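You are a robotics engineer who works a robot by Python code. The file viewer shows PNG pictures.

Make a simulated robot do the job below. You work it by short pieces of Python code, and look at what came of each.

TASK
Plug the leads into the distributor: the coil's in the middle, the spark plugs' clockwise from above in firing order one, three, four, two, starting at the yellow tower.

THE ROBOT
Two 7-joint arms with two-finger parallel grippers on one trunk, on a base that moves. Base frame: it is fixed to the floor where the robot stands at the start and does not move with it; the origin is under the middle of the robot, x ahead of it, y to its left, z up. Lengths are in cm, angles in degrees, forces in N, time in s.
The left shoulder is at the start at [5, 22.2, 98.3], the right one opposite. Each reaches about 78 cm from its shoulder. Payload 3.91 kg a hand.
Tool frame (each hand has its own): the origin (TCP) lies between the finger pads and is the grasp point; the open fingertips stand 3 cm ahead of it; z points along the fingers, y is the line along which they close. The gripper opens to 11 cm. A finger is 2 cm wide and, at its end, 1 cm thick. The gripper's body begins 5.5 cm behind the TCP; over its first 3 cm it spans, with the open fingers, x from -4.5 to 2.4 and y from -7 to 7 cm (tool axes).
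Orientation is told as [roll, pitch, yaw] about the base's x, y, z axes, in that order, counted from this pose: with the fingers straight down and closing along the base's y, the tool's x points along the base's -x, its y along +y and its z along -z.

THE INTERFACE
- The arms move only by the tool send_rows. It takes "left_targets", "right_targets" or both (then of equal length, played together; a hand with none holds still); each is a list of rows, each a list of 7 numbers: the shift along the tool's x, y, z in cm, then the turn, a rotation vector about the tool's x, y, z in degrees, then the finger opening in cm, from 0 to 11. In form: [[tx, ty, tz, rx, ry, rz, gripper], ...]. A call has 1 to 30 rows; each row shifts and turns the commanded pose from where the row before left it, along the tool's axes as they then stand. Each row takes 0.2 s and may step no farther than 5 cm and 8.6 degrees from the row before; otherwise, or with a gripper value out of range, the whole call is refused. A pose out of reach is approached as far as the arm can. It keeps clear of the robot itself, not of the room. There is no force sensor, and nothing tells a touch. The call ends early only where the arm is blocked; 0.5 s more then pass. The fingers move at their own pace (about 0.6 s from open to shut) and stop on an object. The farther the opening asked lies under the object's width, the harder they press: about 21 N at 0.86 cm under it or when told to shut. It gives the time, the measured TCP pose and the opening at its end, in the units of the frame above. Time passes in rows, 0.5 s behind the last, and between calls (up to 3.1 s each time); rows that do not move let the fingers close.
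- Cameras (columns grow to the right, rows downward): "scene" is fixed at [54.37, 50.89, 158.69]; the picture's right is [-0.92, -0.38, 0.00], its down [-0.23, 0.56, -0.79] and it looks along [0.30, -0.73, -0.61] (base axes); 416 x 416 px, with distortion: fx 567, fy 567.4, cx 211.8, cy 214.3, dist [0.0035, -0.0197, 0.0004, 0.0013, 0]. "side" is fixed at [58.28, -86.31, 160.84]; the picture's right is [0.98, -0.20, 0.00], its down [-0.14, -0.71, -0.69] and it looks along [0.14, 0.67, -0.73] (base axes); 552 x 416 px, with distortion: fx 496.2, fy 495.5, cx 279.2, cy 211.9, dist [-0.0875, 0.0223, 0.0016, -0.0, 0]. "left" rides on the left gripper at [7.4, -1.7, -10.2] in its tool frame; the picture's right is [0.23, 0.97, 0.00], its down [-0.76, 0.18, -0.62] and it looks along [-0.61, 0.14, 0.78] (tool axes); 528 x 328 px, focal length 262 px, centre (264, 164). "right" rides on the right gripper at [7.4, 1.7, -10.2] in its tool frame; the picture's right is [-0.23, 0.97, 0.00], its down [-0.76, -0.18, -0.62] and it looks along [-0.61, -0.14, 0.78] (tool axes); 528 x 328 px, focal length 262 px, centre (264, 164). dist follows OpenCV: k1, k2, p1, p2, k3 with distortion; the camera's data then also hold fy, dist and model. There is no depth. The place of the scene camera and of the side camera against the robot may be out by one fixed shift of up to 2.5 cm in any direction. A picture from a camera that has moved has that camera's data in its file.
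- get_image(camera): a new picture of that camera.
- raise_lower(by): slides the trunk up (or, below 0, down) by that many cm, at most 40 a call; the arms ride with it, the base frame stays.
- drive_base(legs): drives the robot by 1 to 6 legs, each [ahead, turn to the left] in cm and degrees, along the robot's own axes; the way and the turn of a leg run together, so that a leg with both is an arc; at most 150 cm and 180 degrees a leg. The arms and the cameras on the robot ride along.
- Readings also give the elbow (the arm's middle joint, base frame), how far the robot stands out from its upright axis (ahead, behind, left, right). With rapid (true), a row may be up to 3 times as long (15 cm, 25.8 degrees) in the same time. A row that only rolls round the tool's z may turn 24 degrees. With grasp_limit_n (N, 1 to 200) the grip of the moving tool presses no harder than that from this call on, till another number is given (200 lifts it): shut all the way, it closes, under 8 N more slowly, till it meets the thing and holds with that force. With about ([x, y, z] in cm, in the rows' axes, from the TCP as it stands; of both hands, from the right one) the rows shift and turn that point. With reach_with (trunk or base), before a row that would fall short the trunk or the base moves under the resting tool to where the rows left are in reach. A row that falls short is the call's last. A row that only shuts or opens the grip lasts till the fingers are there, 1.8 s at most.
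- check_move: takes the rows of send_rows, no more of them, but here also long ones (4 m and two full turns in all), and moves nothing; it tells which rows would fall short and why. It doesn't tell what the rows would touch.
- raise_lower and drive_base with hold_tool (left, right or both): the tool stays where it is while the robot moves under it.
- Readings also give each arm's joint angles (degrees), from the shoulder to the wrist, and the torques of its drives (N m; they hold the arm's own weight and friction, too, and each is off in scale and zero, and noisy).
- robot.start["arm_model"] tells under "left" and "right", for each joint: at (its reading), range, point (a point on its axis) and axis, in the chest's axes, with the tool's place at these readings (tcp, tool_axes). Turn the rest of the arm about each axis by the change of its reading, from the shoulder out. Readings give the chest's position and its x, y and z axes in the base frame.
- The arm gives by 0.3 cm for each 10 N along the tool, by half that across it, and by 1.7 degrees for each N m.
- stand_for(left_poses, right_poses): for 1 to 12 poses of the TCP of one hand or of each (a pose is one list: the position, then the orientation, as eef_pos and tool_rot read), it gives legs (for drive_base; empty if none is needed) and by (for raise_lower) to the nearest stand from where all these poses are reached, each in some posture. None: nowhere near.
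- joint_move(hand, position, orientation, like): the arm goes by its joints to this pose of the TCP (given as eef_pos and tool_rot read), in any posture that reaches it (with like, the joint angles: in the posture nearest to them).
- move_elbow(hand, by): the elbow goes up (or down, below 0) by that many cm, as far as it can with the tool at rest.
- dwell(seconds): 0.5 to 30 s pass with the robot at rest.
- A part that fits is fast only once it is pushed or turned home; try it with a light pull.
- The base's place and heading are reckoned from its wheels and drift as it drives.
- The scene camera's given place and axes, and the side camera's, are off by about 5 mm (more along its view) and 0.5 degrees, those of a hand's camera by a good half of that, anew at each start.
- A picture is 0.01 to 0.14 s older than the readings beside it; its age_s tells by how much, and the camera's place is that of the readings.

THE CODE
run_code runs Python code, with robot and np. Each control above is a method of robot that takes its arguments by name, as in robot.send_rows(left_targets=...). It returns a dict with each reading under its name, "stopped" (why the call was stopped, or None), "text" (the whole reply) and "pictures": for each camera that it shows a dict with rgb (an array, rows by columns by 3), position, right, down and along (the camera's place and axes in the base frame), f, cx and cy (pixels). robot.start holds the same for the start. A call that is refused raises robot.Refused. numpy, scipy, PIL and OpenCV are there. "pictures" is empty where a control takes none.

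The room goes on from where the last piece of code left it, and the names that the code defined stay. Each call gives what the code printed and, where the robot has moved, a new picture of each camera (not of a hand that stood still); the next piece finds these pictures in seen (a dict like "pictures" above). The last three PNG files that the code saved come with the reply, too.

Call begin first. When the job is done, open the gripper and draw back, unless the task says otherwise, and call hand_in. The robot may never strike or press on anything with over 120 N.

Request:
begin()

```text
The code runs in /workdir/runs/start0.
t: 0.0
left_eef_pos: [33.82, 4.53, 110.3]
left_tool_rot: [0.0, 0.0, 0.1]
left_finger_gap: 11.02
left_joint angles: [126.6, 17.7, -75.4, 85.0, -53.9, 115.2, -99.7]
left_joint torques: [9.71, 0.5, 3.87, -1.8, 0.06, 0.1, -0.03]
left_elbow: [27.79, 29.58, 115.85]
right_eef_pos: [40.19, -28.32, 115.18]
right_tool_rot: [0.0, 0.0, 0.0]
right_finger_gap: 10.99
right_joint angles: [-22.1, 146.7, 47.0, 68.5, -42.5, 113.0, -156.4]
right_joint torques: [8.73, 4.18, 3.18, -4.92, -0.02, -0.02, -0.03]
right_elbow: [15.95, -37.25, 121.54]
trunk travel left (down, up): [-22.5, 25.7]
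robot x, y, heading: [-0.04, 0.24, 0.0]
stands out: [44.7, 29.3, 36.1, 44.6]
chest position: [-0.1, 0.07, 98.24]
chest axes: [[1.0, 0.0, 0.0], [0.0, 1.0, 0.0], [0.0, 0.0, 1.0]]
at 0 s; pictures: scene, right, left, side
```

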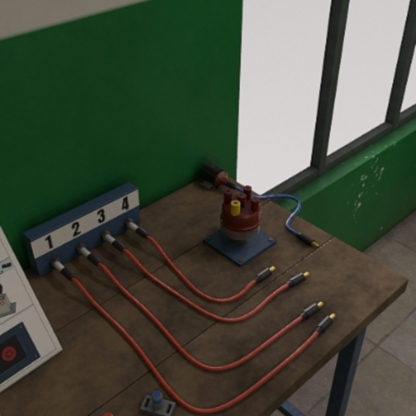

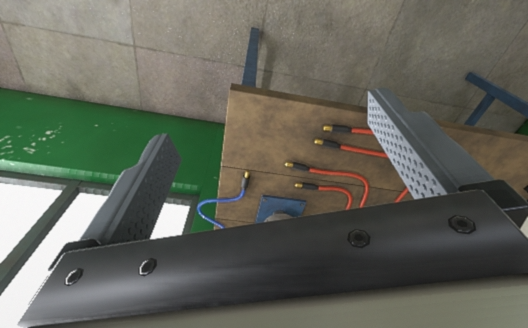

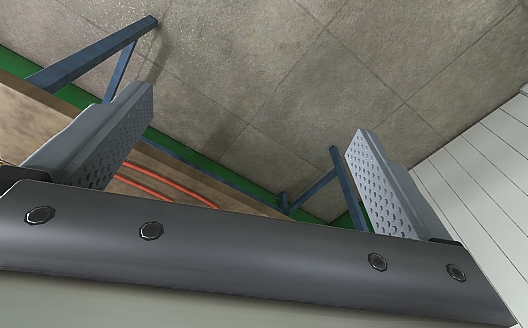

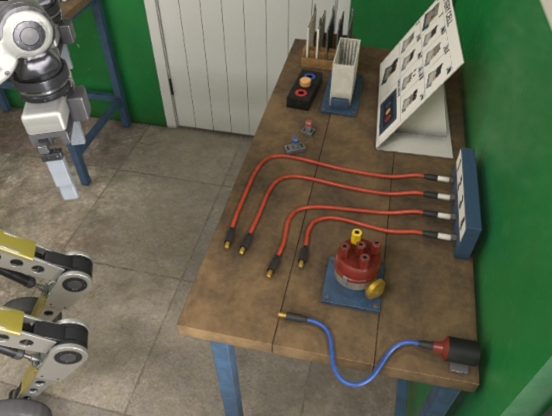

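```python
import cv2, json
from PIL import Image
S=robot.start
print(S.keys())
for k,v in S['pictures'].items():
    print(k,{a:(b if a!='rgb' else b.shape) for a,b in v.items()})
print(S['arm_model'])
def crop(p,box,scale,name):
    im=Image.fromarray(p['rgb'] if isinstance(p,dict) else p).crop(box)
    im=im.resize((int(im.width*scale),int(im.height*scale)),Image.BICUBIC); im.save(name)
crop(S['pictures']['scene'],(0,140,416,416),3,'a.png')
crop(S['pictures']['side'],(190,130,500,400),4,'b.png')
```

```text
dict_keys(['stopped', 'text', 't', 'left_eef_pos', 'left_tool_rot', 'left_finger_gap', 'left_joint angles', 'left_joint torques', 'left_elbow', 'right_eef_pos', 'right_tool_rot', 'right_finger_gap', 'right_joint angles', 'right_joint torques', 'right_elbow', 'trunk travel left (down, up)', 'robot x, y, heading', 'stands out', 'chest position', 'chest axes', 'pictures', 'arm_model'])
scene {'position': array([ 54.37,  50.89, 158.69]), 'right': array([-0.9232, -0.3844,  0.    ]), 'down': array([-0.2341,  0.5623, -0.7931]), 'along': array([ 0.3049, -0.7322, -0.6091]), 'f': 567.0, 'cx': 211.8, 'cy': 214.3, 'fy': 567.4, 'dist': array([ 0.0035, -0.0197,  0.0004,  0.0013,  0.    ]), 'model': 'radial', 'age_s': 0.045, 'rgb': (416, 416, 3)}
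right {'position': array([ 32.94, -26.64, 125.36]), 'right': array([2.256e-01, 9.742e-01, 9.000e-04]), 'down': array([ 0.7613, -0.1769,  0.6238]), 'along': array([ 0.6079, -0.14  , -0.7816]), 'f': 262.3, 'cx': 264.0, 'cy': 164.0, 'age_s': 0.045, 'rgb': (328, 528, 3)}
left {'position': array([ 26.45,   2.81, 120.58]), 'right': array([-2.278e-01,  9.737e-01, -3.000e-04]), 'down': array([0.7612, 0.1784, 0.6234]), 'along': array([ 0.607 ,  0.1418, -0.7819]), 'f': 262.3, 'cx': 264.0, 'cy': 164.0, 'age_s': 0.047, 'rgb': (328, 528, 3)}
side {'position': array([ 58.28, -86.31, 160.84]), 'right': array([ 0.9803, -0.1976,  0.    ]), 'down': array([-0.1434, -0.7112, -0.6882]), 'along': array([ 0.136 ,  0.6746, -0.7255]), 'f': 496.2, 'cx': 279.2, 'cy': 211.9, 'fy': 495.5, 'dist': array([-0.0875,  0.0223,  0.0016, -0.    ,  0.    ]), 'model': 'radial', 'age_s': 0.025, 'rgb': (416, 552, 3)}
{'left': {'at': [126.57, 17.7, -75.43, 85.01, -53.94, 115.16, -99.7], 'range': [[-66.0, 170.0], [-23.0, 147.0], [-147.0, 147.0], [2.0, 144.0], [-164.0, 164.0], [-115.0, 115.0], [-172.0, 172.0]], 'point': [[5.0, 15.78, 0.0], [5.0, 22.22, 0.0], [11.83, 24.94, 5.07], [27.94, 29.43, 17.65], [30.86, 21.97, 22.63], [33.85, 4.5, 30.96], [33.84, 4.5, 25.46]], 'axis': [[0.0, -1.0, 0.0], [-0.5958, 0.0, 0.8031], [-0.7651, -0.304, -0.5676], [0.6381, -0.2397, -0.7317], [-0.1526, 0.8921, -0.4253], [0.9857, 0.1685, -0.0001], [0.0001, 0.0001, 1.0]], 'slides': [False, False, False, False, False, False, False], 'tcp': [33.84, 4.5, 11.96], 'tool_axes': [[-1.0, 0.0, 0.0001], [0.0, 1.0, -0.0001], [-0.0001, -0.0001, -1.0]]}, 'right': {'at': [-22.13, 146.67, 47.01, 68.53, -42.55, 112.99, -156.45], 'range': [[-66.0, 170.0], [-23.0, 147.0], [-147.0, 147.0], [2.0, 144.0], [-164.0, 164.0], [-115.0, 115.0], [-172.0, 172.0]],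 'point': [[5.0, -15.78, 0.0], [5.0, -22.22, 0.0], [7.81, -27.13, 6.91], [15.93, -37.35, 23.26], [23.72, -35.44, 28.22], [40.25, -28.24, 35.87], [40.25, -28.24, 30.37]], 'axis': [[0.0, -1.0, 0.0], [-0.9264, 0.0, 0.3766], [0.3147, -0.5495, 0.774], [-0.5364, 0.5697, 0.6226], [0.8439, 0.3676, 0.3907], [-0.3995, 0.9168, 0.0002], [0.0, 0.0002, -1.0]], 'slides': [False, False, False, False, False, False, False], 'tcp': [40.25, -28.23, 16.87], 'tool_axes': [[-1.0, 0.0001, 0.0], [0.0001, 1.0, 0.0002], [0.0, 0.0002, -1.0]]}}
at 0 s; pictures: a.png, b.png
```

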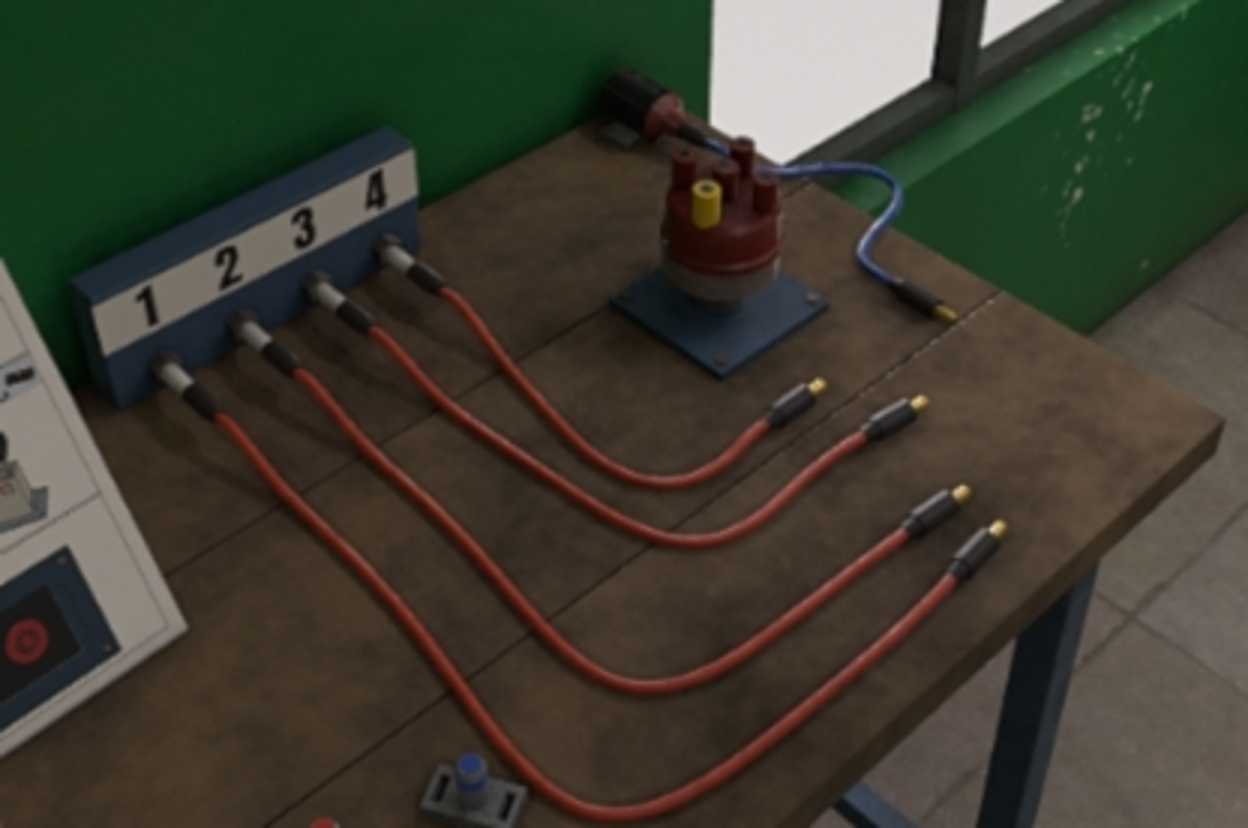

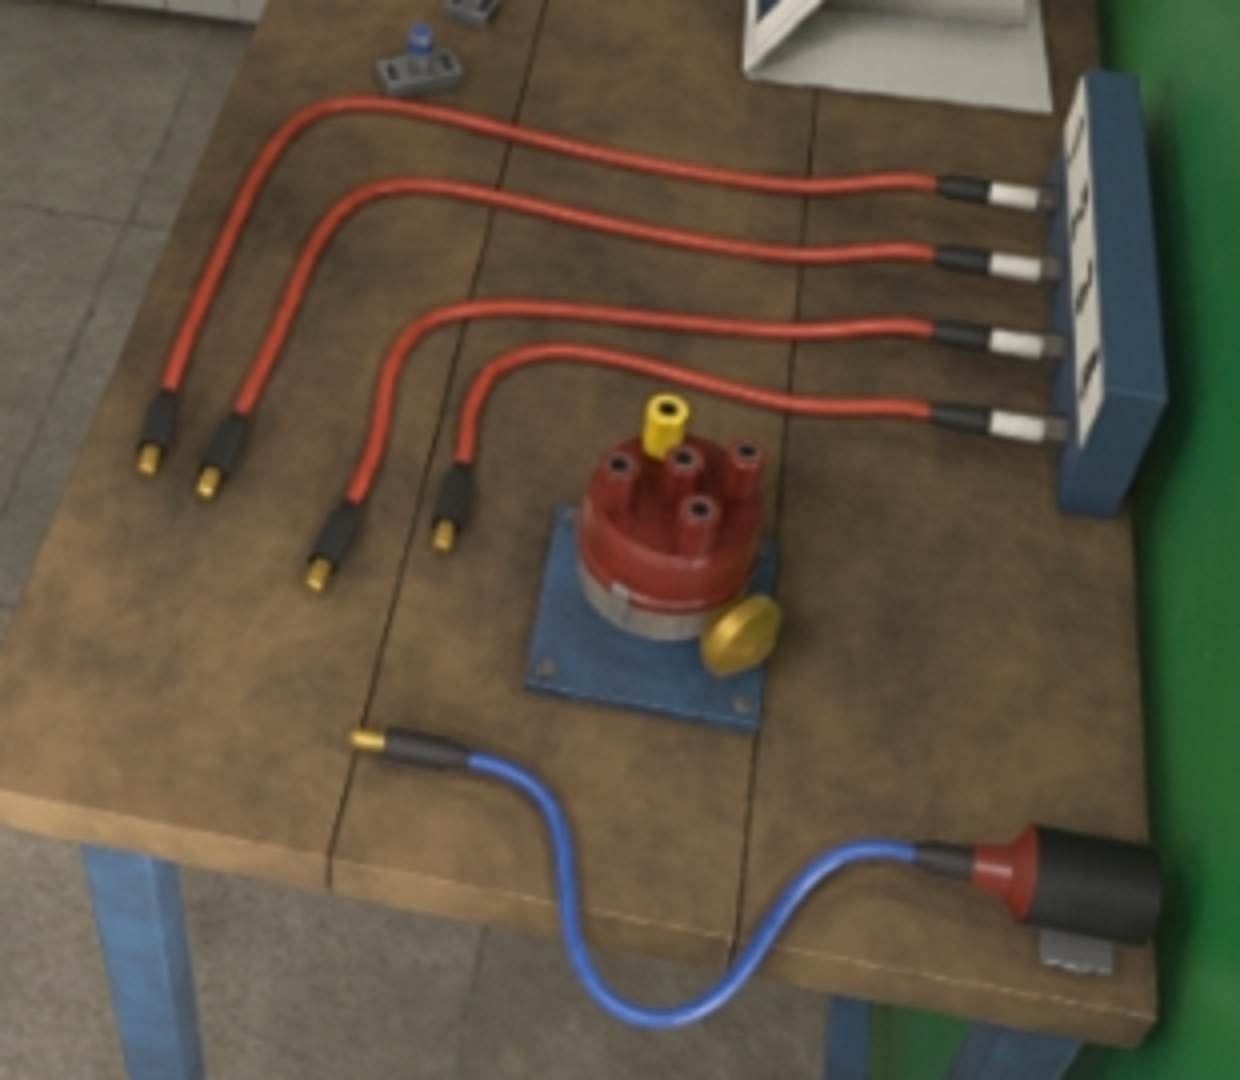

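```python
from scipy.spatial.transform import Rotation as Rot
np.set_printoptions(precision=2,suppress=True,linewidth=150)
def ray(p,uv):
    K=np.array([[p['f'],0,p['cx']],[0,p.get('fy',p['f']),p['cy']],[0,0,1]])
    d=np.array(p.get('dist',np.zeros(5)),float)
    n=cv2.undistortPoints(np.array([[uv]],float),K,d)[0,0]
    v=np.array(p['right'])*n[0]+np.array(p['down'])*n[1]+np.array(p['along'])
    return np.array(p['position'],float),v/np.linalg.norm(v)
def proj(p,X):
    X=np.atleast_2d(np.array(X,float))-p['position']
    c=np.stack([X@p['right'],X@p['down'],X@p['along']],1)
    K=np.array([[p['f'],0,p['cx']],[0,p.get('fy',p['f']),p['cy']],[0,0,1]])
    d=np.array(p.get('dist',np.zeros(5)),float)
    return cv2.projectPoints(c,np.zeros(3),np.zeros(3),K,d)[0][:,0]
def tri(obs):
    A=np.zeros((3,3));b=np.zeros(3);rs=[]
    for p,uv in obs:
        o,v=ray(p,uv);M=np.eye(3)-np.outer(v,v);A+=M;b+=M@o;rs.append((o,M))
    X=np.linalg.solve(A,b)
    return X,np.array([np.linalg.norm(M@(X-o)) for o,M in rs])
def onz(p,uv,z):
    o,v=ray(p,uv);return o+v*(z-o[2])/v[2]
sc=S['pictures']['scene'];sd=S['pictures']['side']
A=lambda u,v:((u+.5)/3-.5,(v+.5)/3-.5+140)
B=lambda u,v:((u+.5)/4-.5+190,(v+.5)/4-.5+130)
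pts={'yellow':(A(706,188),B(667,408)),'mid':(A(726,166),B(684,458)),'near':(A(767,177),B(620,464)),'far':(A(684,155),B(747,452)),'right':(A(742,144),B(700,510)),
'tip1':(A(1000,526),B(147,466)),'tip2':(A(964,491),B(206,489)),'tip3':(A(923,402),B(316,582)),'tip4':(A(821,383),B(442,543)),'tipc':(A(954,318),B(354,739)),
'b1':(A(955,574),B(170,390)),'b2':(A(908,530),B(242,413)),'b3':(A(866,435),B(354,502)),'b4':(A(770,422),B(464,463)),'bc':(A(890,282),B(472,762)),
's1':(A(218,415),B(937,184)),'s2':(A(297,371),B(934,254)),'s3':(A(372,328),B(932,329)),'s4':(A(444,289),B(930,411)),'sc':(A(706,141),B(915,853)),
'plate':(A(828,301),B(526,686))}
for k,(a,b) in pts.items():
    print(k,*tri([(sc,a),(sd,b)]))
print(tri([(sc,A(1224,420)),(sd,(178,325))]))
crop(S['pictures']['right'],(180,70,420,240),5,'a.png')
```

```text
yellow [ 83.67 -31.72  94.18] [0.3 0.3]
mid [ 83.45 -34.62  94.1 ] [0.21 0.21]
near [ 80.58 -34.44  94.15] [0.21 0.21]
far [ 86.39 -34.77  94.03] [0.28 0.28]
right [ 83.32 -37.47  94.02] [0.26 0.26]
tip1 [ 60.76 -21.22  83.03] [0.3 0.3]
tip2 [ 63.45 -23.23  82.96] [0.27 0.27]
tip3 [ 67.81 -29.93  82.89] [0.25 0.25]
tip4 [ 74.32 -28.92  83.05] [0.29 0.29]
tipc [ 67.96 -38.87  82.83] [0.32 0.32]
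b1 [ 62.44 -16.45  83.18] [0.15 0.15]
b2 [ 65.87 -18.72  83.12] [0.12 0.12]
b3 [ 70.44 -25.54  82.99] [0.13 0.13]
b4 [ 76.38 -24.23  83.07] [0.11 0.11]
bc [ 73.01 -41.02  82.72] [0.38 0.38]
s1 [107.94 -10.21  84.28] [0.28 0.28]
s2 [105.5  -15.61  84.28] [0.3 0.3]
s3 [103.07 -21.08  84.36] [0.31 0.31]
s4 [100.63 -26.57  84.34] [0.26 0.26]
sc [ 90.34 -50.14  84.22] [0.35 0.35]
plate [ 76.44 -37.49  82.6 ] [0.37 0.37]
(array([ 49.71, -36.97,  81.81]), array([0.22, 0.22]))
at 0 s; pictures: a.png
```

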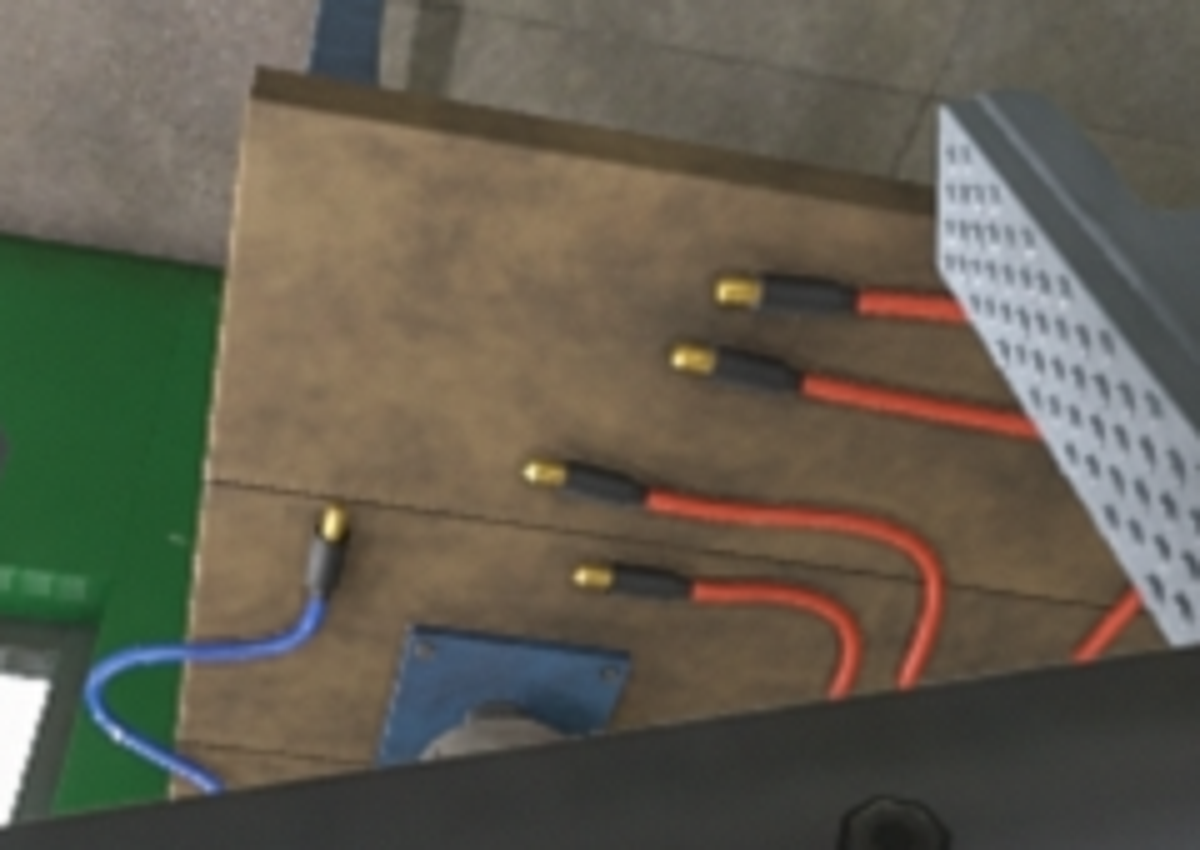

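```python
import time
paths={1:[(937,184),(890,180),(810,187),(720,176),(600,152),(480,122),(400,105),(350,104),(310,118),(275,155),(235,225),(200,300),(170,390)],
2:[(934,254),(890,250),(810,257),(720,246),(600,220),(490,193),(420,185),(375,192),(335,220),(300,280),(270,350),(242,413)],
3:[(932,329),(890,326),(800,332),(700,325),(600,315),(510,307),(455,313),(412,335),(390,375),(378,440),(354,502)],
4:[(930,411),(890,406),(820,406),(750,394),(670,370),(600,353),(550,351),(505,364),(476,395),(466,430),(464,463)],
'c':[(915,853),(870,849),(830,865),(790,910),(750,970),(710,1010),(660,1023),(610,1005),(578,955),(566,880),(552,812),(520,776),(472,762)]}
for k,pp in paths.items():
    zs=[84.3,84.0,83.1]+[82.8]*(len(pp)-3)
    P=np.array([onz(sd,B(*q),z) for q,z in zip(pp,zs)])
    print(k,np.linalg.norm(np.diff(P,axis=0),axis=1).sum()); print(P[:,:2].T)
for q in [(178,325),(478,385),(295,40),(272,346)]:
    print(q,onz(sd,q,82.3))
for q in [(70,275),(65,350),(85,275)]:
    print(q,onz(sd,q,10),onz(sd,q,30))
print('leg',onz(sd,(225,343),78),onz(sd,(232,415),50))
crop(sd,(0,0,276,416),3,'a.png')
```

```text
1 61.31866070736353
[[107.61 105.22 100.91  96.18  89.84  83.5   79.11  76.15  73.53  70.89  67.63  64.81  62.31]
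 [-10.39  -9.24  -8.01  -5.77  -2.35   1.7    4.2    4.89   4.08   1.18  -4.31  -9.86 -16.12]]
2 50.95907650572116
[[105.14 103.    98.85  94.27  88.19  82.56  78.72  76.03  73.31  70.48  67.96  65.77]
 [-15.79 -14.73 -13.54 -11.42  -8.02  -4.57  -3.1   -3.17  -5.04  -9.42 -14.33 -18.46]]
3 40.698248041687215
[[102.75 100.77  96.26  91.21  86.07  81.39  78.33  75.67  73.89  72.35  70.34]
 [-21.18 -20.27 -18.95 -17.11 -15.31 -13.75 -13.6  -14.75 -17.37 -21.67 -25.41]]
4 30.338019522251038
[[100.35  98.59  95.44  92.23  88.59  85.27  82.68  80.07  78.03  76.95  76.33]
 [-26.65 -25.67 -24.23 -22.45 -19.97 -18.04 -17.37 -17.81 -19.65 -21.9  -24.04]]
c 30.743079574793025
[[ 89.92  88.2   86.56  84.24  81.67  79.47  77.28  75.49  74.79  75.21  75.48  74.55  72.61]
 [-50.25 -49.52 -49.46 -50.98 -53.24 -54.58 -54.7  -53.52 -51.11 -47.64 -44.31 -42.26 -41.13]]
(178, 325) [ 49.54 -37.27  82.3 ]
(478, 385) [ 97.64 -58.84  82.3 ]
(295, 40) [93.66 62.72 82.3 ]
(272, 346) [ 65.4  -44.66  82.3 ]
(70, 275) [ 2.23 37.32 10.  ] [ 9.66 20.93 30.  ]
(65, 350) [ 3.06  5.31 10.  ] [10.38 -6.84 30.  ]
(85, 275) [ 7.95 36.22 10.  ] [14.63 19.97 30.  ]
leg [ 57.38 -40.08  78.  ] [ 56.29 -42.66  50.  ]
at 0 s; pictures: a.png
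```

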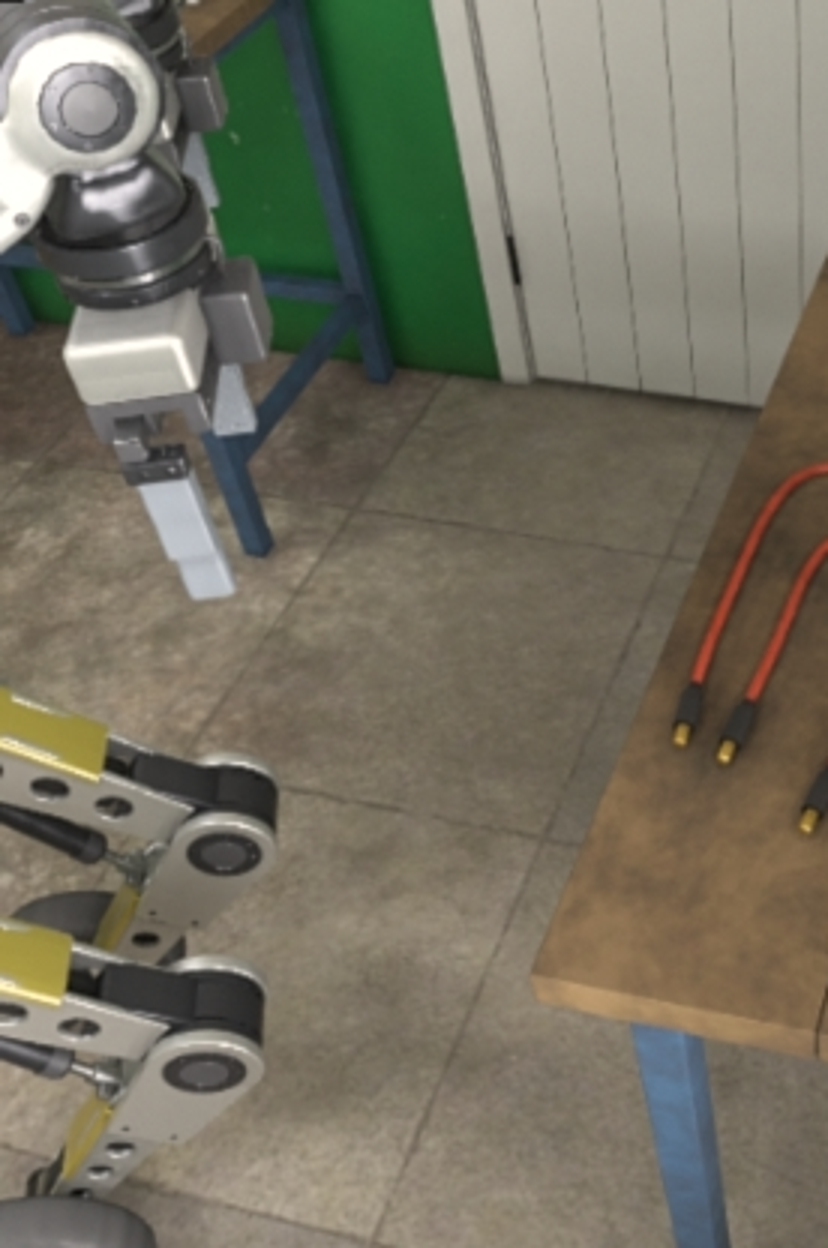

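```python
from scipy.optimize import least_squares
AM=S['arm_model']
R0=np.diag([-1.,1,-1])
def rpy2R(r): return Rot.from_euler('xyz',r,degrees=True).as_matrix()@R0
def R2rpy(R): return Rot.from_matrix(R@R0.T).as_euler('xyz',degrees=True)
def fk(h,q,full=False):
    m=AM[h];R=np.eye(3);t=np.zeros(3);pts=[]
    for a0,p,ax,qq in zip(m['at'],m['point'],m['axis'],q):
        ax=np.array(ax)/np.linalg.norm(ax);p=np.array(p)
        pts.append(R@p+t)
        Rj=cv2.Rodrigues(ax*np.radians(qq-a0))[0]
        t=R@(p-Rj@p)+t;R=R@Rj
    o=(R@np.array(m['tcp'])+t,R@np.array(m['tool_axes']).T)
    return o+(np.array(pts),) if full else o
def Rz(d): return Rot.from_euler('z',d,degrees=True).as_matrix()
def ik(h,p,R,q0,w=0.3):
    rg=np.array(AM[h]['range']);mid=rg.mean(1);half=(rg[:,1]-rg[:,0])/2
    def f(q):
        pp,RR=fk(h,q)
        return np.r_[pp-p,30*cv2.Rodrigues(RR@R.T)[0].ravel(),w*((q-mid)/half)**3]
    r=least_squares(f,np.clip(q0,rg[:,0]+1,rg[:,1]-1),bounds=(rg[:,0],rg[:,1]),max_nfev=60)
    return r.x,np.linalg.norm(r.fun[:6]),np.min(np.minimum(r.x-rg[:,0],rg[:,1]-r.x))
UP=np.array([0,0,1.])
def hv(d): return np.array([np.cos(np.radians(d)),np.sin(np.radians(d)),0])
def Rgrasp(dh,a):
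    d=hv(dh);a=np.radians(a);x=np.cos(a)*d+np.sin(a)*UP;z=np.sin(a)*d-np.cos(a)*UP
    return np.stack([x,np.cross(z,x),z],1)
def Rins(hh,a):
    h=hv(hh);a=np.radians(a);z=np.cos(a)*h-np.sin(a)*UP;x=-np.sin(a)*h-np.cos(a)*UP
    return np.stack([x,np.cross(z,x),z],1)
a=20
poses={'g4':([75.4,-26.5,82.6],Rgrasp(-114,a)),'g3':([69.2,-27.6,82.6],Rgrasp(-121,a)),'g2':([64.7,-21,82.6],Rgrasp(-118,a)),'g1':([61.6,-18.8,82.6],Rgrasp(-109,a)),'gc':([70.6,-40,82.6],Rgrasp(157,a)),
'R':([83.4,-37.5,96],Rins(20,a)),'F':([86.4,-34.7,96],Rins(-15,a)),'M':([83.5,-34.6,96],Rins(-40,a)),'Y':([83.6,-31.7,96],Rins(-30,a)),'N':([80.6,-34.5,96],Rins(0,a))}
def evalstand(x,y,hd,z,verbose=False):
    out=[]
    for k,(p,R) in poses.items():
        p=np.array(p)-2.5*R[:,2];Rb=Rz(hd)
        pc=Rb.T@(p-np.array([x,y,z]));Rc=Rb.T@R
        best=max((ik('right',pc,Rc,np.array(q0,float)) for q0 in ([20,50,0,70,0,30,0],AM['right']['at'],[20,60,-40,70,60,40,-60])),key=lambda r:r[2]-100*r[1])
        out.append(round(best[2]) if best[1]<.3 else -1)
        if verbose: print(k,best[0].round(),fk('right',best[0],True)[2][3]+[0,0,z])
    return out
t=time.time()
for st in [(33,0,-24,98),(33,0,-24,118),(28,0,-24,118),(28,-10,-10,118),(25,-15,0,118),(33,5,-24,118)]:
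    print(st,evalstand(*st),round(time.time()-t))
evalstand(33,0,-24,118,True)
```

```text
(33, 0, -24, 98) [17, 19, 21, 24, 10, 49, 40, 16, 25, 28] 5
(33, 0, -24, 118) [25, 26, 26, 27, 23, 55, 42, 30, 34, 35] 9
(28, 0, -24, 118) [15, 25, 25, 26, -1, 55, 41, 32, 31, 46] 14
(28, -10, -10, 118) [24, 25, 25, 26, 27, 42, 39, 27, 31, 28] 18
(25, -15, 0, 118) [23, 25, 25, 26, 29, 37, 42, 25, 29, 27] 22
(33, 5, -24, 118) [26, 26, 27, 27, 21, 62, 48, 38, 36, 40] 26
g4 [  78.    4. -103.   62.   76.  -90.  -28.] [ 34.11 -22.42 111.51]
g3 [  82.   14. -108.   81.   80.  -89.  -13.] [ 33.9  -27.69 113.08]
g2 [  83.   10. -111.   93.   81.  -89.    0.] [ 34.31 -25.49 113.56]
g1 [  83.    9. -113.  102.   79.  -88.    2.] [ 34.41 -24.88 113.81]
gc [ 76.  22. -94.  48.  95. -92.  25.] [ 32.36 -31.72 110.9 ]
R [ 36.  37. -35.  89.  78. -35. -30.] [ 20.63 -39.37  99.26]
F [ 32.  19. -38.  97.  -5. -52.  40.] [ 21.65 -30.63  94.73]
M [ 31.   7. -41.  96. -32. -75.  57.] [ 21.54 -24.54  93.3 ]
Y [ 30.  11. -44. 101. -26. -70.  54.] [ 21.02 -26.43  93.2 ]
N [ 26.  35. -36. 109.  18. -41.  27.] [ 17.52 -38.21  96.16]
at 0 s; pictures: none, as the robot has not moved
```

```python
last=None
def rep(r):
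    global last
    last=r
    print('t',r['t'],'stopped',r['stopped'])
    for h in ('left','right'):
        print(h,r[h+'_eef_pos'],r[h+'_tool_rot'],'gap',r[h+'_finger_gap'],'q',r[h+'_joint angles'],'elb',r[h+'_elbow'])
    print('base',r['robot x, y, heading'],'chest',r['chest position'])
    return r
r=rep(robot.raise_lower(by=20))
r=rep(robot.drive_base(legs=[[32,0],[0,-22]]))
print(r['text'])
```

```text
t 2.9 stopped None
left [33.98, 4.47, 130.19] [0.0, 0.0, 0.1] gap 11.02 q [126.8, 17.6, -75.4, 84.6, -53.9, 115.4, -99.8] elb [27.78, 29.4, 136.16]
right [40.29, -28.29, 135.1] [0.0, 0.0, 0.0] gap 10.99 q [-22.1, 146.8, 47.0, 68.2, -42.5, 113.2, -156.5] elb [15.82, -37.34, 141.22]
base [-0.04, 0.24, 0.0] chest [-0.06, 0.02, 118.1]
t 6.4 stopped None
left [64.59, -8.54, 130.24] [0.0, 0.1, -22.2] gap 11.02 q [126.8, 17.6, -75.4, 84.6, -53.9, 115.4, -99.9] elb [68.26, 16.78, 135.77]
right [58.23, -41.31, 135.22] [0.1, 0.1, -22.3] gap 10.99 q [-22.2, 146.9, 47.1, 68.0, -42.5, 113.3, -156.6] elb [32.29, -40.91, 141.36]
base [31.44, 0.36, -22.0] chest [31.72, 0.06, 118.11]
t: 6.4
left_eef_pos: [64.59, -8.54, 130.24]
left_tool_rot: [0.0, 0.1, -22.2]
left_finger_gap: 11.02
left_joint angles: [126.8, 17.6, -75.4, 84.6, -53.9, 115.4, -99.9]
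left_joint torques: [9.05, 0.96, 4.03, -1.48, 0.09, 0.0, -0.04]
left_elbow: [68.26, 16.78, 135.77]
right_eef_pos: [58.23, -41.31, 135.22]
right_tool_rot: [0.1, 0.1, -22.3]
right_finger_gap: 10.99
right_joint angles: [-22.2, 146.9, 47.1, 68.0, -42.5, 113.3, -156.6]
right_joint torques: [8.16, 4.31, 3.14, -5.21, -0.05, 0.09, -0.04]
right_elbow: [32.29, -40.91, 141.36]
trunk travel left (down, up): [-42.3, 6.0]
robot x, y, heading: [31.44, 0.36, -22.0]
stands out: [44.8, 29.3, 36.0, 44.4]
chest position: [31.72, 0.06, 118.11]
chest axes: [[0.9258, -0.378, -0.0001], [0.378, 0.9258, -0.0003], [0.0002, 0.0003, 1.0]]
at 6 s; pictures: scene, right, left, side
```

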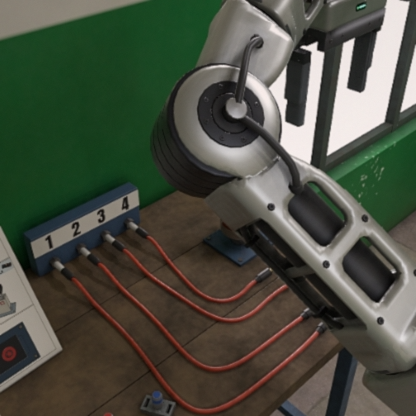

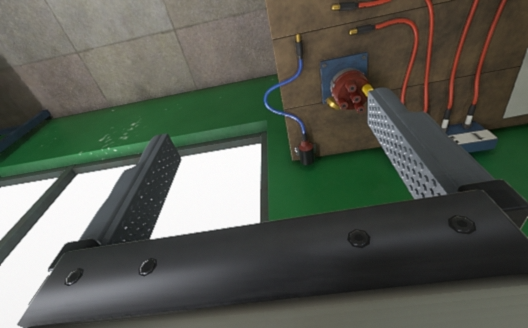

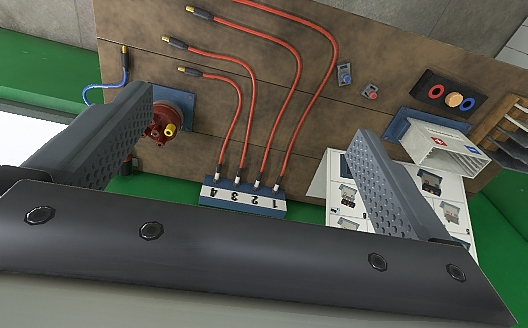

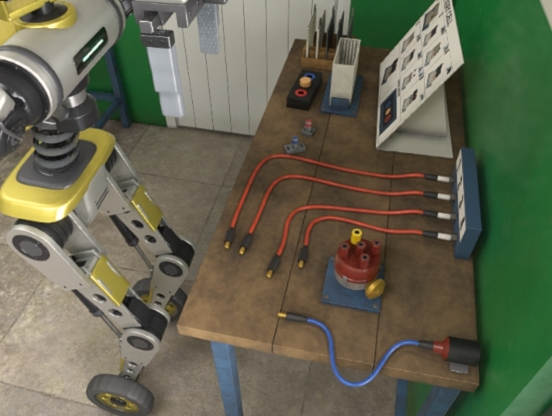

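```python
CMD={};GAP={'left':11,'right':11}
def meas(h,r=None):
    r=r or last
    return np.array(r[h+'_eef_pos'],float),rpy2R(r[h+'_tool_rot'])
def sync(h): CMD[h]=meas(h)
def mkrows(h,way,step=2.5,astep=6,gap=None):
    p,R=CMD[h];rows=[];g=GAP[h] if gap is None else gap
    for (p1,R1) in way:
        p1=np.array(p1,float);rv=Rot.from_matrix(R.T@R1).as_rotvec()
        n=max(1,int(np.ceil(max(np.linalg.norm(p1-p)/step,np.degrees(np.linalg.norm(rv))/astep))))
        d=(p1-p)/n
        for i in range(n):
            rows.append([*map(float,R.T@d),*map(float,np.degrees(rv/n)),float(g)])
            R=R@Rot.from_rotvec(rv/n).as_matrix();p=p+d
    return rows,(p,R)
def go(h,way,step=2.5,astep=6,gap=None,quiet=False,**kw):
    global last
    rows,end=mkrows(h,way,step,astep,gap)
    if gap is not None: GAP[h]=gap
    for i in range(0,len(rows),30):
        r=robot.send_rows(**{h+'_targets':rows[i:i+30]},**kw);last=r
        if r['stopped']:
            print('STOPPED',r['text']);sync(h);raise RuntimeError('stopped')
    CMD[h]=end
    p,R=meas(h)
    if not quiet: print(h,'at',p,'err',p-end[0],'rot err',np.degrees(Rot.from_matrix(R@end[1].T).as_rotvec()),'gap',r[h+'_finger_gap'],'q',r[h+'_joint angles'],'chest',r['chest position'])
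    return r
def grip(h,g,n=3,**kw):
    global last
    GAP[h]=g
    last=robot.send_rows(**{h+'_targets':[[0,0,0,0,0,0,float(g)]]*n},**kw)
    print(h,'gap',last[h+'_finger_gap'],last['stopped']);return last
def jmove(h,p,R,like=None):
    kw={} if like is None else {'like':[float(x) for x in like]}
    r=robot.joint_move(hand=h,position=[float(x) for x in p],orientation=[float(x) for x in R2rpy(R)],**kw)
    rep(r);CMD[h]=(np.array(p,float),R);return r
def ikw(h,p,R,q0,w=0.3):
    C=np.array(last['chest axes']).T;c=np.array(last['chest position'])
    q,e,m=ik(h,C.T@(np.array(p)-c),C.T@R,np.array(q0,float),w)
    return q,e,m,C@fk(h,q,True)[2][3]+c
VIEWS=[]
def snap(c):
    r=robot.get_image(camera=c);p=r['pictures'][c]
    if c in('left','right'):
        rr=r if c+'_eef_pos' in r else last
        p['tcp']=meas(c,rr)
    p['cam']=c;VIEWS.append(p);p['id']=len(VIEWS)-1
    return p
sync('left');sync('right')
print(rpy2R(last['right_tool_rot']))
R=Rgrasp(-114,20);p=np.array([72,-27,108.])
print(ikw('right',p,R,[82,14,-108,81,80,-89,-13]))
print(ikw('right',p,R,last['right_joint angles']))
```

```text
[[-0.93  0.38 -0.  ]
 [ 0.38  0.93  0.  ]
 [ 0.    0.   -1.  ]]
(array([ 114.75,   13.26, -111.19,   80.28,  107.31,  -98.1 ,  -27.87]), np.float64(0.002529985977299907), np.float64(16.895944661079), array([ 51.05, -37.23, 129.77]))
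(array([ -66.  ,  147.  ,   77.86,  117.99,  -82.74,   94.96, -172.  ]), np.float64(14.461687746005179), np.float64(2.842170943040401e-14), array([ 44.61, -44.94, 128.32]))
at 6 s; pictures: none, as the robot has not moved
```

```python
R=Rgrasp(-114,20);p=np.array([68,-32,115.])
q=ikw('right',p,R,[82,14,-108,81,80,-89,-13]);print(q)
r=jmove('right',p,R,q[0])
```

```text
(array([ 126.16,   23.1 , -113.55,   86.76,  112.41, -102.19,  -33.64]), np.float64(0.0027910288392999924), np.float64(12.810856368711683), array([ 45.61, -40.39, 134.05]))
t 12.4 stopped None
left [64.56, -8.59, 130.24] [0.0, 0.1, -22.2] gap 11.02 q [126.6, 17.6, -75.3, 84.8, -54.0, 115.4, -99.8] elb [68.48, 16.7, 135.93]
right [67.95, -32.08, 115.03] [0.0, 19.9, 66.0] gap 10.99 q [123.8, 23.7, -110.3, 86.4, 110.3, -104.2, -32.9] elb [45.74, -40.87, 133.17]
base [31.43, 0.35, -22.0] chest [31.63, -0.14, 118.19]
at 12 s; pictures: scene, right, side
```

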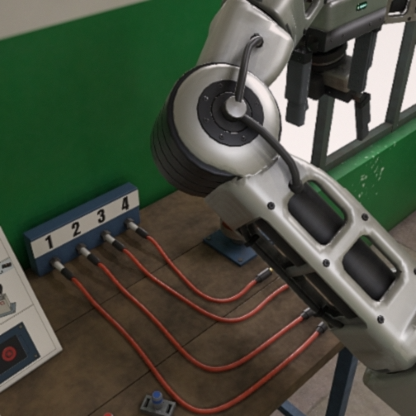

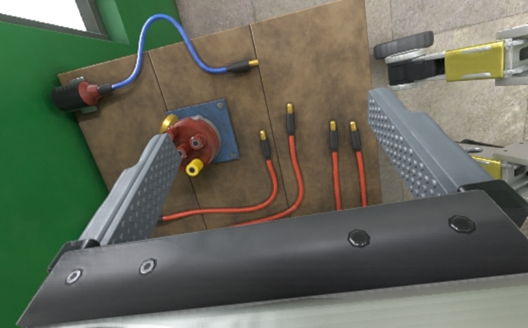

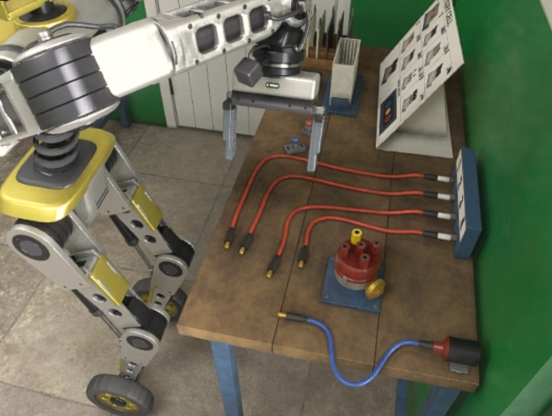

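```python
for (p,R) in [((74,0,110),Rins(-60,55)),((80,-14,108),Rins(-60,50)),((84,-18,108),Rins(-65,50))]:
    for q0 in ([30,20,40,90,0,50,0],[30,20,40,90,0,-50,0],[80,20,100,80,-80,-80,0],[30,40,30,90,90,50,-90],[30,40,30,90,-90,50,90],last['left_joint angles']):
        q,e,m,el=ikw('left',p,R,q0)
        print(p,q.round(),round(e,2),round(m),el)
```

```text
(74, 0, 110) [ 93.  66. -76. 134.  84. -72.  33.] 0.0 10 [ 67.54  37.64 119.47]
(74, 0, 110) [ 93.  66. -76. 134.  84. -72.  33.] 0.0 10 [ 67.54  37.64 119.47]
(74, 0, 110) [ 156.  -23.  147.  131.  -95.  -66. -121.] 6.15 0 [ 52.55   3.83 142.92]
(74, 0, 110) [-31. 123.  42. 134.  95. -44.  33.] 0.0 10 [ 63.35  37.03 132.28]
(74, 0, 110) [  28.   17.    0.  133. -133.  115.  172.] 6.87 0 [61.96 20.68 93.98]
(74, 0, 110) [  98.   66.  -81.  134.  -95.   70. -147.] 0.0 10 [ 67.32  37.81 120.41]
(80, -14, 108) [ 85.  38. -76. 110.  68. -68.  36.] 0.01 34 [ 73.78  24.86 116.72]
(80, -14, 108) [ 72.  34. -60. 110.  61. -79.  31.] 0.01 34 [ 73.33  23.2  111.38]
(80, -14, 108) [132. -23. 147.  92. -88. -70. -99.] 12.71 0 [ 60.76   0.48 135.64]
(80, -14, 108) [  33.  -18.  -31.  114.  164.  109. -172.] 14.05 0 [56.13  2.59 95.74]
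(80, -14, 108) [  43.   -7.  -13.  110. -160.  114.  172.] 0.01 0 [62.96  6.69 97.82]
(80, -14, 108) [ 101.   39.  -95.  110. -106.   57. -140.] 0.0 32 [ 73.35  25.44 122.61]
(84, -18, 108) [ 86.  31. -76.  94.  73. -64.  22.] 0.0 50 [ 74.36  20.99 116.69]
(84, -18, 108) [ 75.  27. -60.  94.  65. -75.  18.] 0.01 40 [ 73.8   19.41 111.84]
(84, -18, 108) [123. -23. 147.  66. -95. -67. -81.] 10.38 0 [ 63.17  -0.51 131.78]
(84, -18, 108) [ 96.  32. -91.  94.  80. -55.  24.] 0.03 50 [ 74.2   21.54 121.15]
(84, -18, 108) [  51.   -2.  -18.   94. -151.  103.  172.] 0.01 0 [ 66.54   7.8  100.98]
(84, -18, 108) [  99.   32.  -93.   94.  -98.   53. -155.] 0.0 17 [ 74.1   21.54 122.01]
at 12 s; pictures: none, as the robot has not moved
```

```python
p=np.array([77,-5,113.]);R=Rins(-60,55)
q=ikw('left',p,R,[72,40,-60,120,70,-79,31]);print(q)
r=jmove('left',p,R,q[0])
```

```text
(array([100.05,  53.68, -79.67, 121.59,  86.27, -72.66,  33.18]), np.float64(0.0014688494394009192), np.float64(22.406352815815893), array([ 70.75,  32.52, 121.9 ]))
t 17.2 stopped None
left [77.0, -5.0, 113.02] [0.2, -35.1, -60.3] gap 11.02 q [98.4, 53.0, -77.0, 121.1, 86.0, -74.4, 32.8] elb [71.03, 32.31, 121.37]
right [67.97, -32.06, 115.03] [0.0, 19.8, 66.0] gap 10.99 q [125.1, 23.2, -111.6, 86.0, 111.5, -103.6, -33.6] elb [45.59, -40.7, 133.18]
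base [31.43, 0.35, -22.0] chest [31.54, -0.01, 117.92]
at 17 s; pictures: scene, left, side
```

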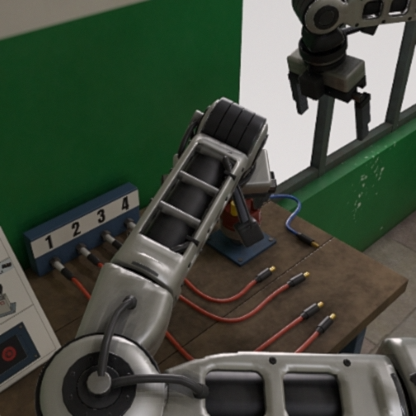

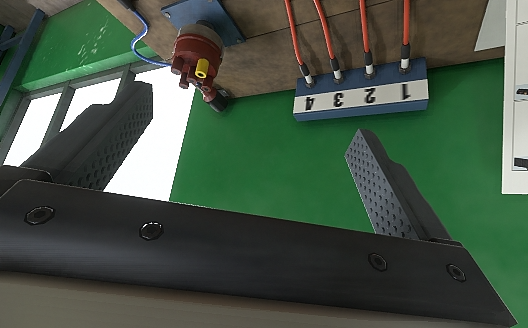

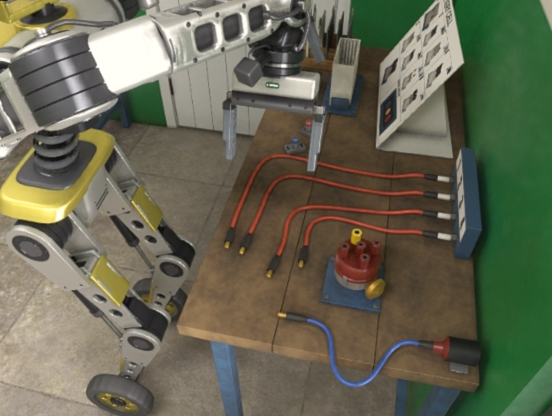

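```python
CAMT={}
for h in ('left','right'):
    pp=S['pictures'][h];t,R=meas(h,S)
    CAMT[h]=(R.T@(pp['position']-t),R.T@np.stack([pp['right'],pp['down'],pp['along']],1))
print(CAMT)
def vcam(h,p,R,T=None):
    t,Rc=T or CAMT[h];M=R@Rc
    return dict(position=np.array(p)+R@t,right=M[:,0],down=M[:,1],along=M[:,2],f=262.3,cx=264.,cy=164.)
M0=np.array([83.5,-34.6,94.1])
vs=[((82,-30,104),Rgrasp(-114,20)),((83,-33,102),Rgrasp(-114,0)),((82,-36,103),Rins(25,75)),((81,-35,101),Rins(20,55)),((81,-34,101),Rins(-20,60)),((82,-33,102),Rins(-50,70))]
q=last['right_joint angles']
for p,R in vs:
    q,e,m,el=ikw('right',p,R,q);print(proj(vcam('right',p,R),M0),q.round(),round(e,2),round(m),el)
rows,_=mkrows('right',vs,step=40,astep=90)
print(robot.check_move(right_targets=rows)['text'])
```

```text
{'left': (array([  7.37,  -1.71, -10.28]), array([[ 0.23, -0.76, -0.61],
       [ 0.97,  0.18,  0.14],
       [ 0.  , -0.62,  0.78]])), 'right': (array([  7.25,   1.68, -10.18]), array([[-0.23, -0.76, -0.61],
       [ 0.97, -0.18, -0.14],
       [-0.  , -0.62,  0.78]]))}
[[224.88  83.65]] [  98.   -4. -101.   35.   89. -102.  -52.] 0.01 13 [ 56.39 -29.99 121.56]
[[244.07  74.13]] [ 94.   8. -92.  41.  93. -92. -56.] 0.0 23 [ 54.31 -35.92 119.83]
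[[270.85  74.05]] [ 91.  25. -85.  62.  91. -81. -11.] 0.0 34 [ 49.25 -43.14 118.69]
[[249.88  66.56]] [ 76.  38. -71.  85.  77. -64.   1.] 0.0 51 [ 43.47 -47.23 112.5 ]
[[263.82  73.16]] [ 87.  31. -87.  87.  63. -74.  57.] 0.0 41 [ 47.06 -45.17 116.74]
[[263.36  77.26]] [ 96.  18. -96.  69.  77. -84.  80.] 0.0 31 [ 51.62 -40.13 120.73]
every row is in reach
at 17 s; pictures: scene, side
```

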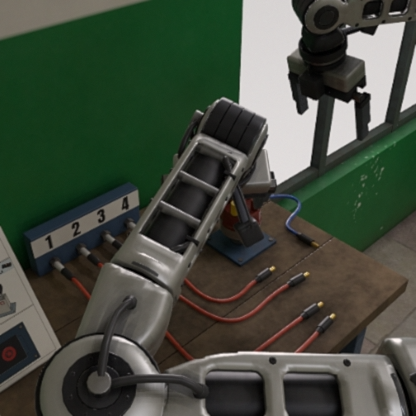

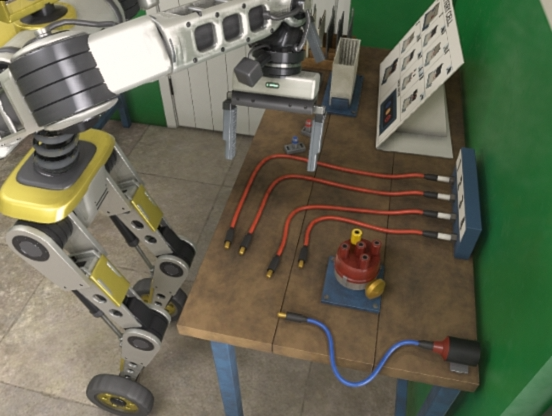

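```python
cal=[]
for p,R in vs:
    r=go('right',[(p,R)])
    v=snap('right');cal.append(v)
    t,Rm=v['tcp'];print('  cam in tool',Rm.T@(v['position']-t),' in cmd',R.T@(v['position']-np.array(p)))
def sheet(ims,cols,name):
    h=max(i.shape[0] for i in ims);w=max(i.shape[1] for i in ims);rows=(len(ims)+cols-1)//cols
    o=np.zeros((rows*h,cols*w,3),np.uint8)
    for k,i in enumerate(ims): o[k//cols*h:k//cols*h+i.shape[0],k%cols*w:k%cols*w+i.shape[1]]=i
    Image.fromarray(o).save(name)
sheet([v['rgb'] for v in cal],3,'a.png')
```

```text
right at [ 82.12 -30.08 103.95] err [ 0.12 -0.08 -0.05] rot err [ 0.17  0.13 -0.07] gap 10.99 q [101.9, -5.0, -115.1, 35.0, 102.6, -97.7, -52.5] chest [31.46, -0.05, 117.91]
  cam in tool [  7.33   1.82 -10.33]  in cmd [  7.36   1.64 -10.27]
right at [ 83.1  -33.12 102.09] err [ 0.1  -0.12  0.09] rot err [0.13 0.05 0.2 ] gap 10.99 q [99.9, 7.6, -108.9, 40.6, 109.8, -86.3, -57.6] chest [31.51, -0.01, 117.8]
  cam in tool [  7.45   1.81 -10.17]  in cmd [  7.54   1.62 -10.25]
right at [ 82.08 -36.1  103.05] err [ 0.08 -0.1   0.05] rot err [-0.08  0.18 -0.4 ] gap 10.99 q [102.9, 24.2, -108.2, 61.8, 109.6, -70.0, -12.6] chest [31.55, -0.0, 118.14]
  cam in tool [  7.43   1.76 -10.26]  in cmd [  7.34   1.71 -10.32]
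right at [ 81.04 -35.08 101.02] err [ 0.04 -0.08  0.02] rot err [ 0.26 -0.01 -0.13] gap 10.99 q [100.8, 38.4, -109.7, 84.7, 98.6, -43.1, 2.4] chest [31.52, -0.01, 118.27]
  cam in tool [  7.35   1.71 -10.26]  in cmd [  7.34   1.63 -10.27]
right at [ 80.97 -34.07 101.19] err [-0.03 -0.07  0.19] rot err [-0.2  -0.03 -0.2 ] gap 10.99 q [108.8, 26.7, -119.0, 87.6, 79.9, -55.2, 64.7] chest [31.54, 0.01, 118.24]
  cam in tool [  7.27   1.78 -10.14]  in cmd [  7.2    1.75 -10.29]
right at [ 81.93 -33.21 101.94] err [-0.07 -0.21 -0.06] rot err [-0.12  0.14 -0.47] gap 10.99 q [107.7, 14.6, -116.9, 69.6, 94.0, -72.5, 81.5] chest [31.56, -0.05, 117.86]
  cam in tool [  7.46   1.83 -10.32]  in cmd [  7.36   1.75 -10.21]
at 27 s; pictures: scene, right, side, a.png
```

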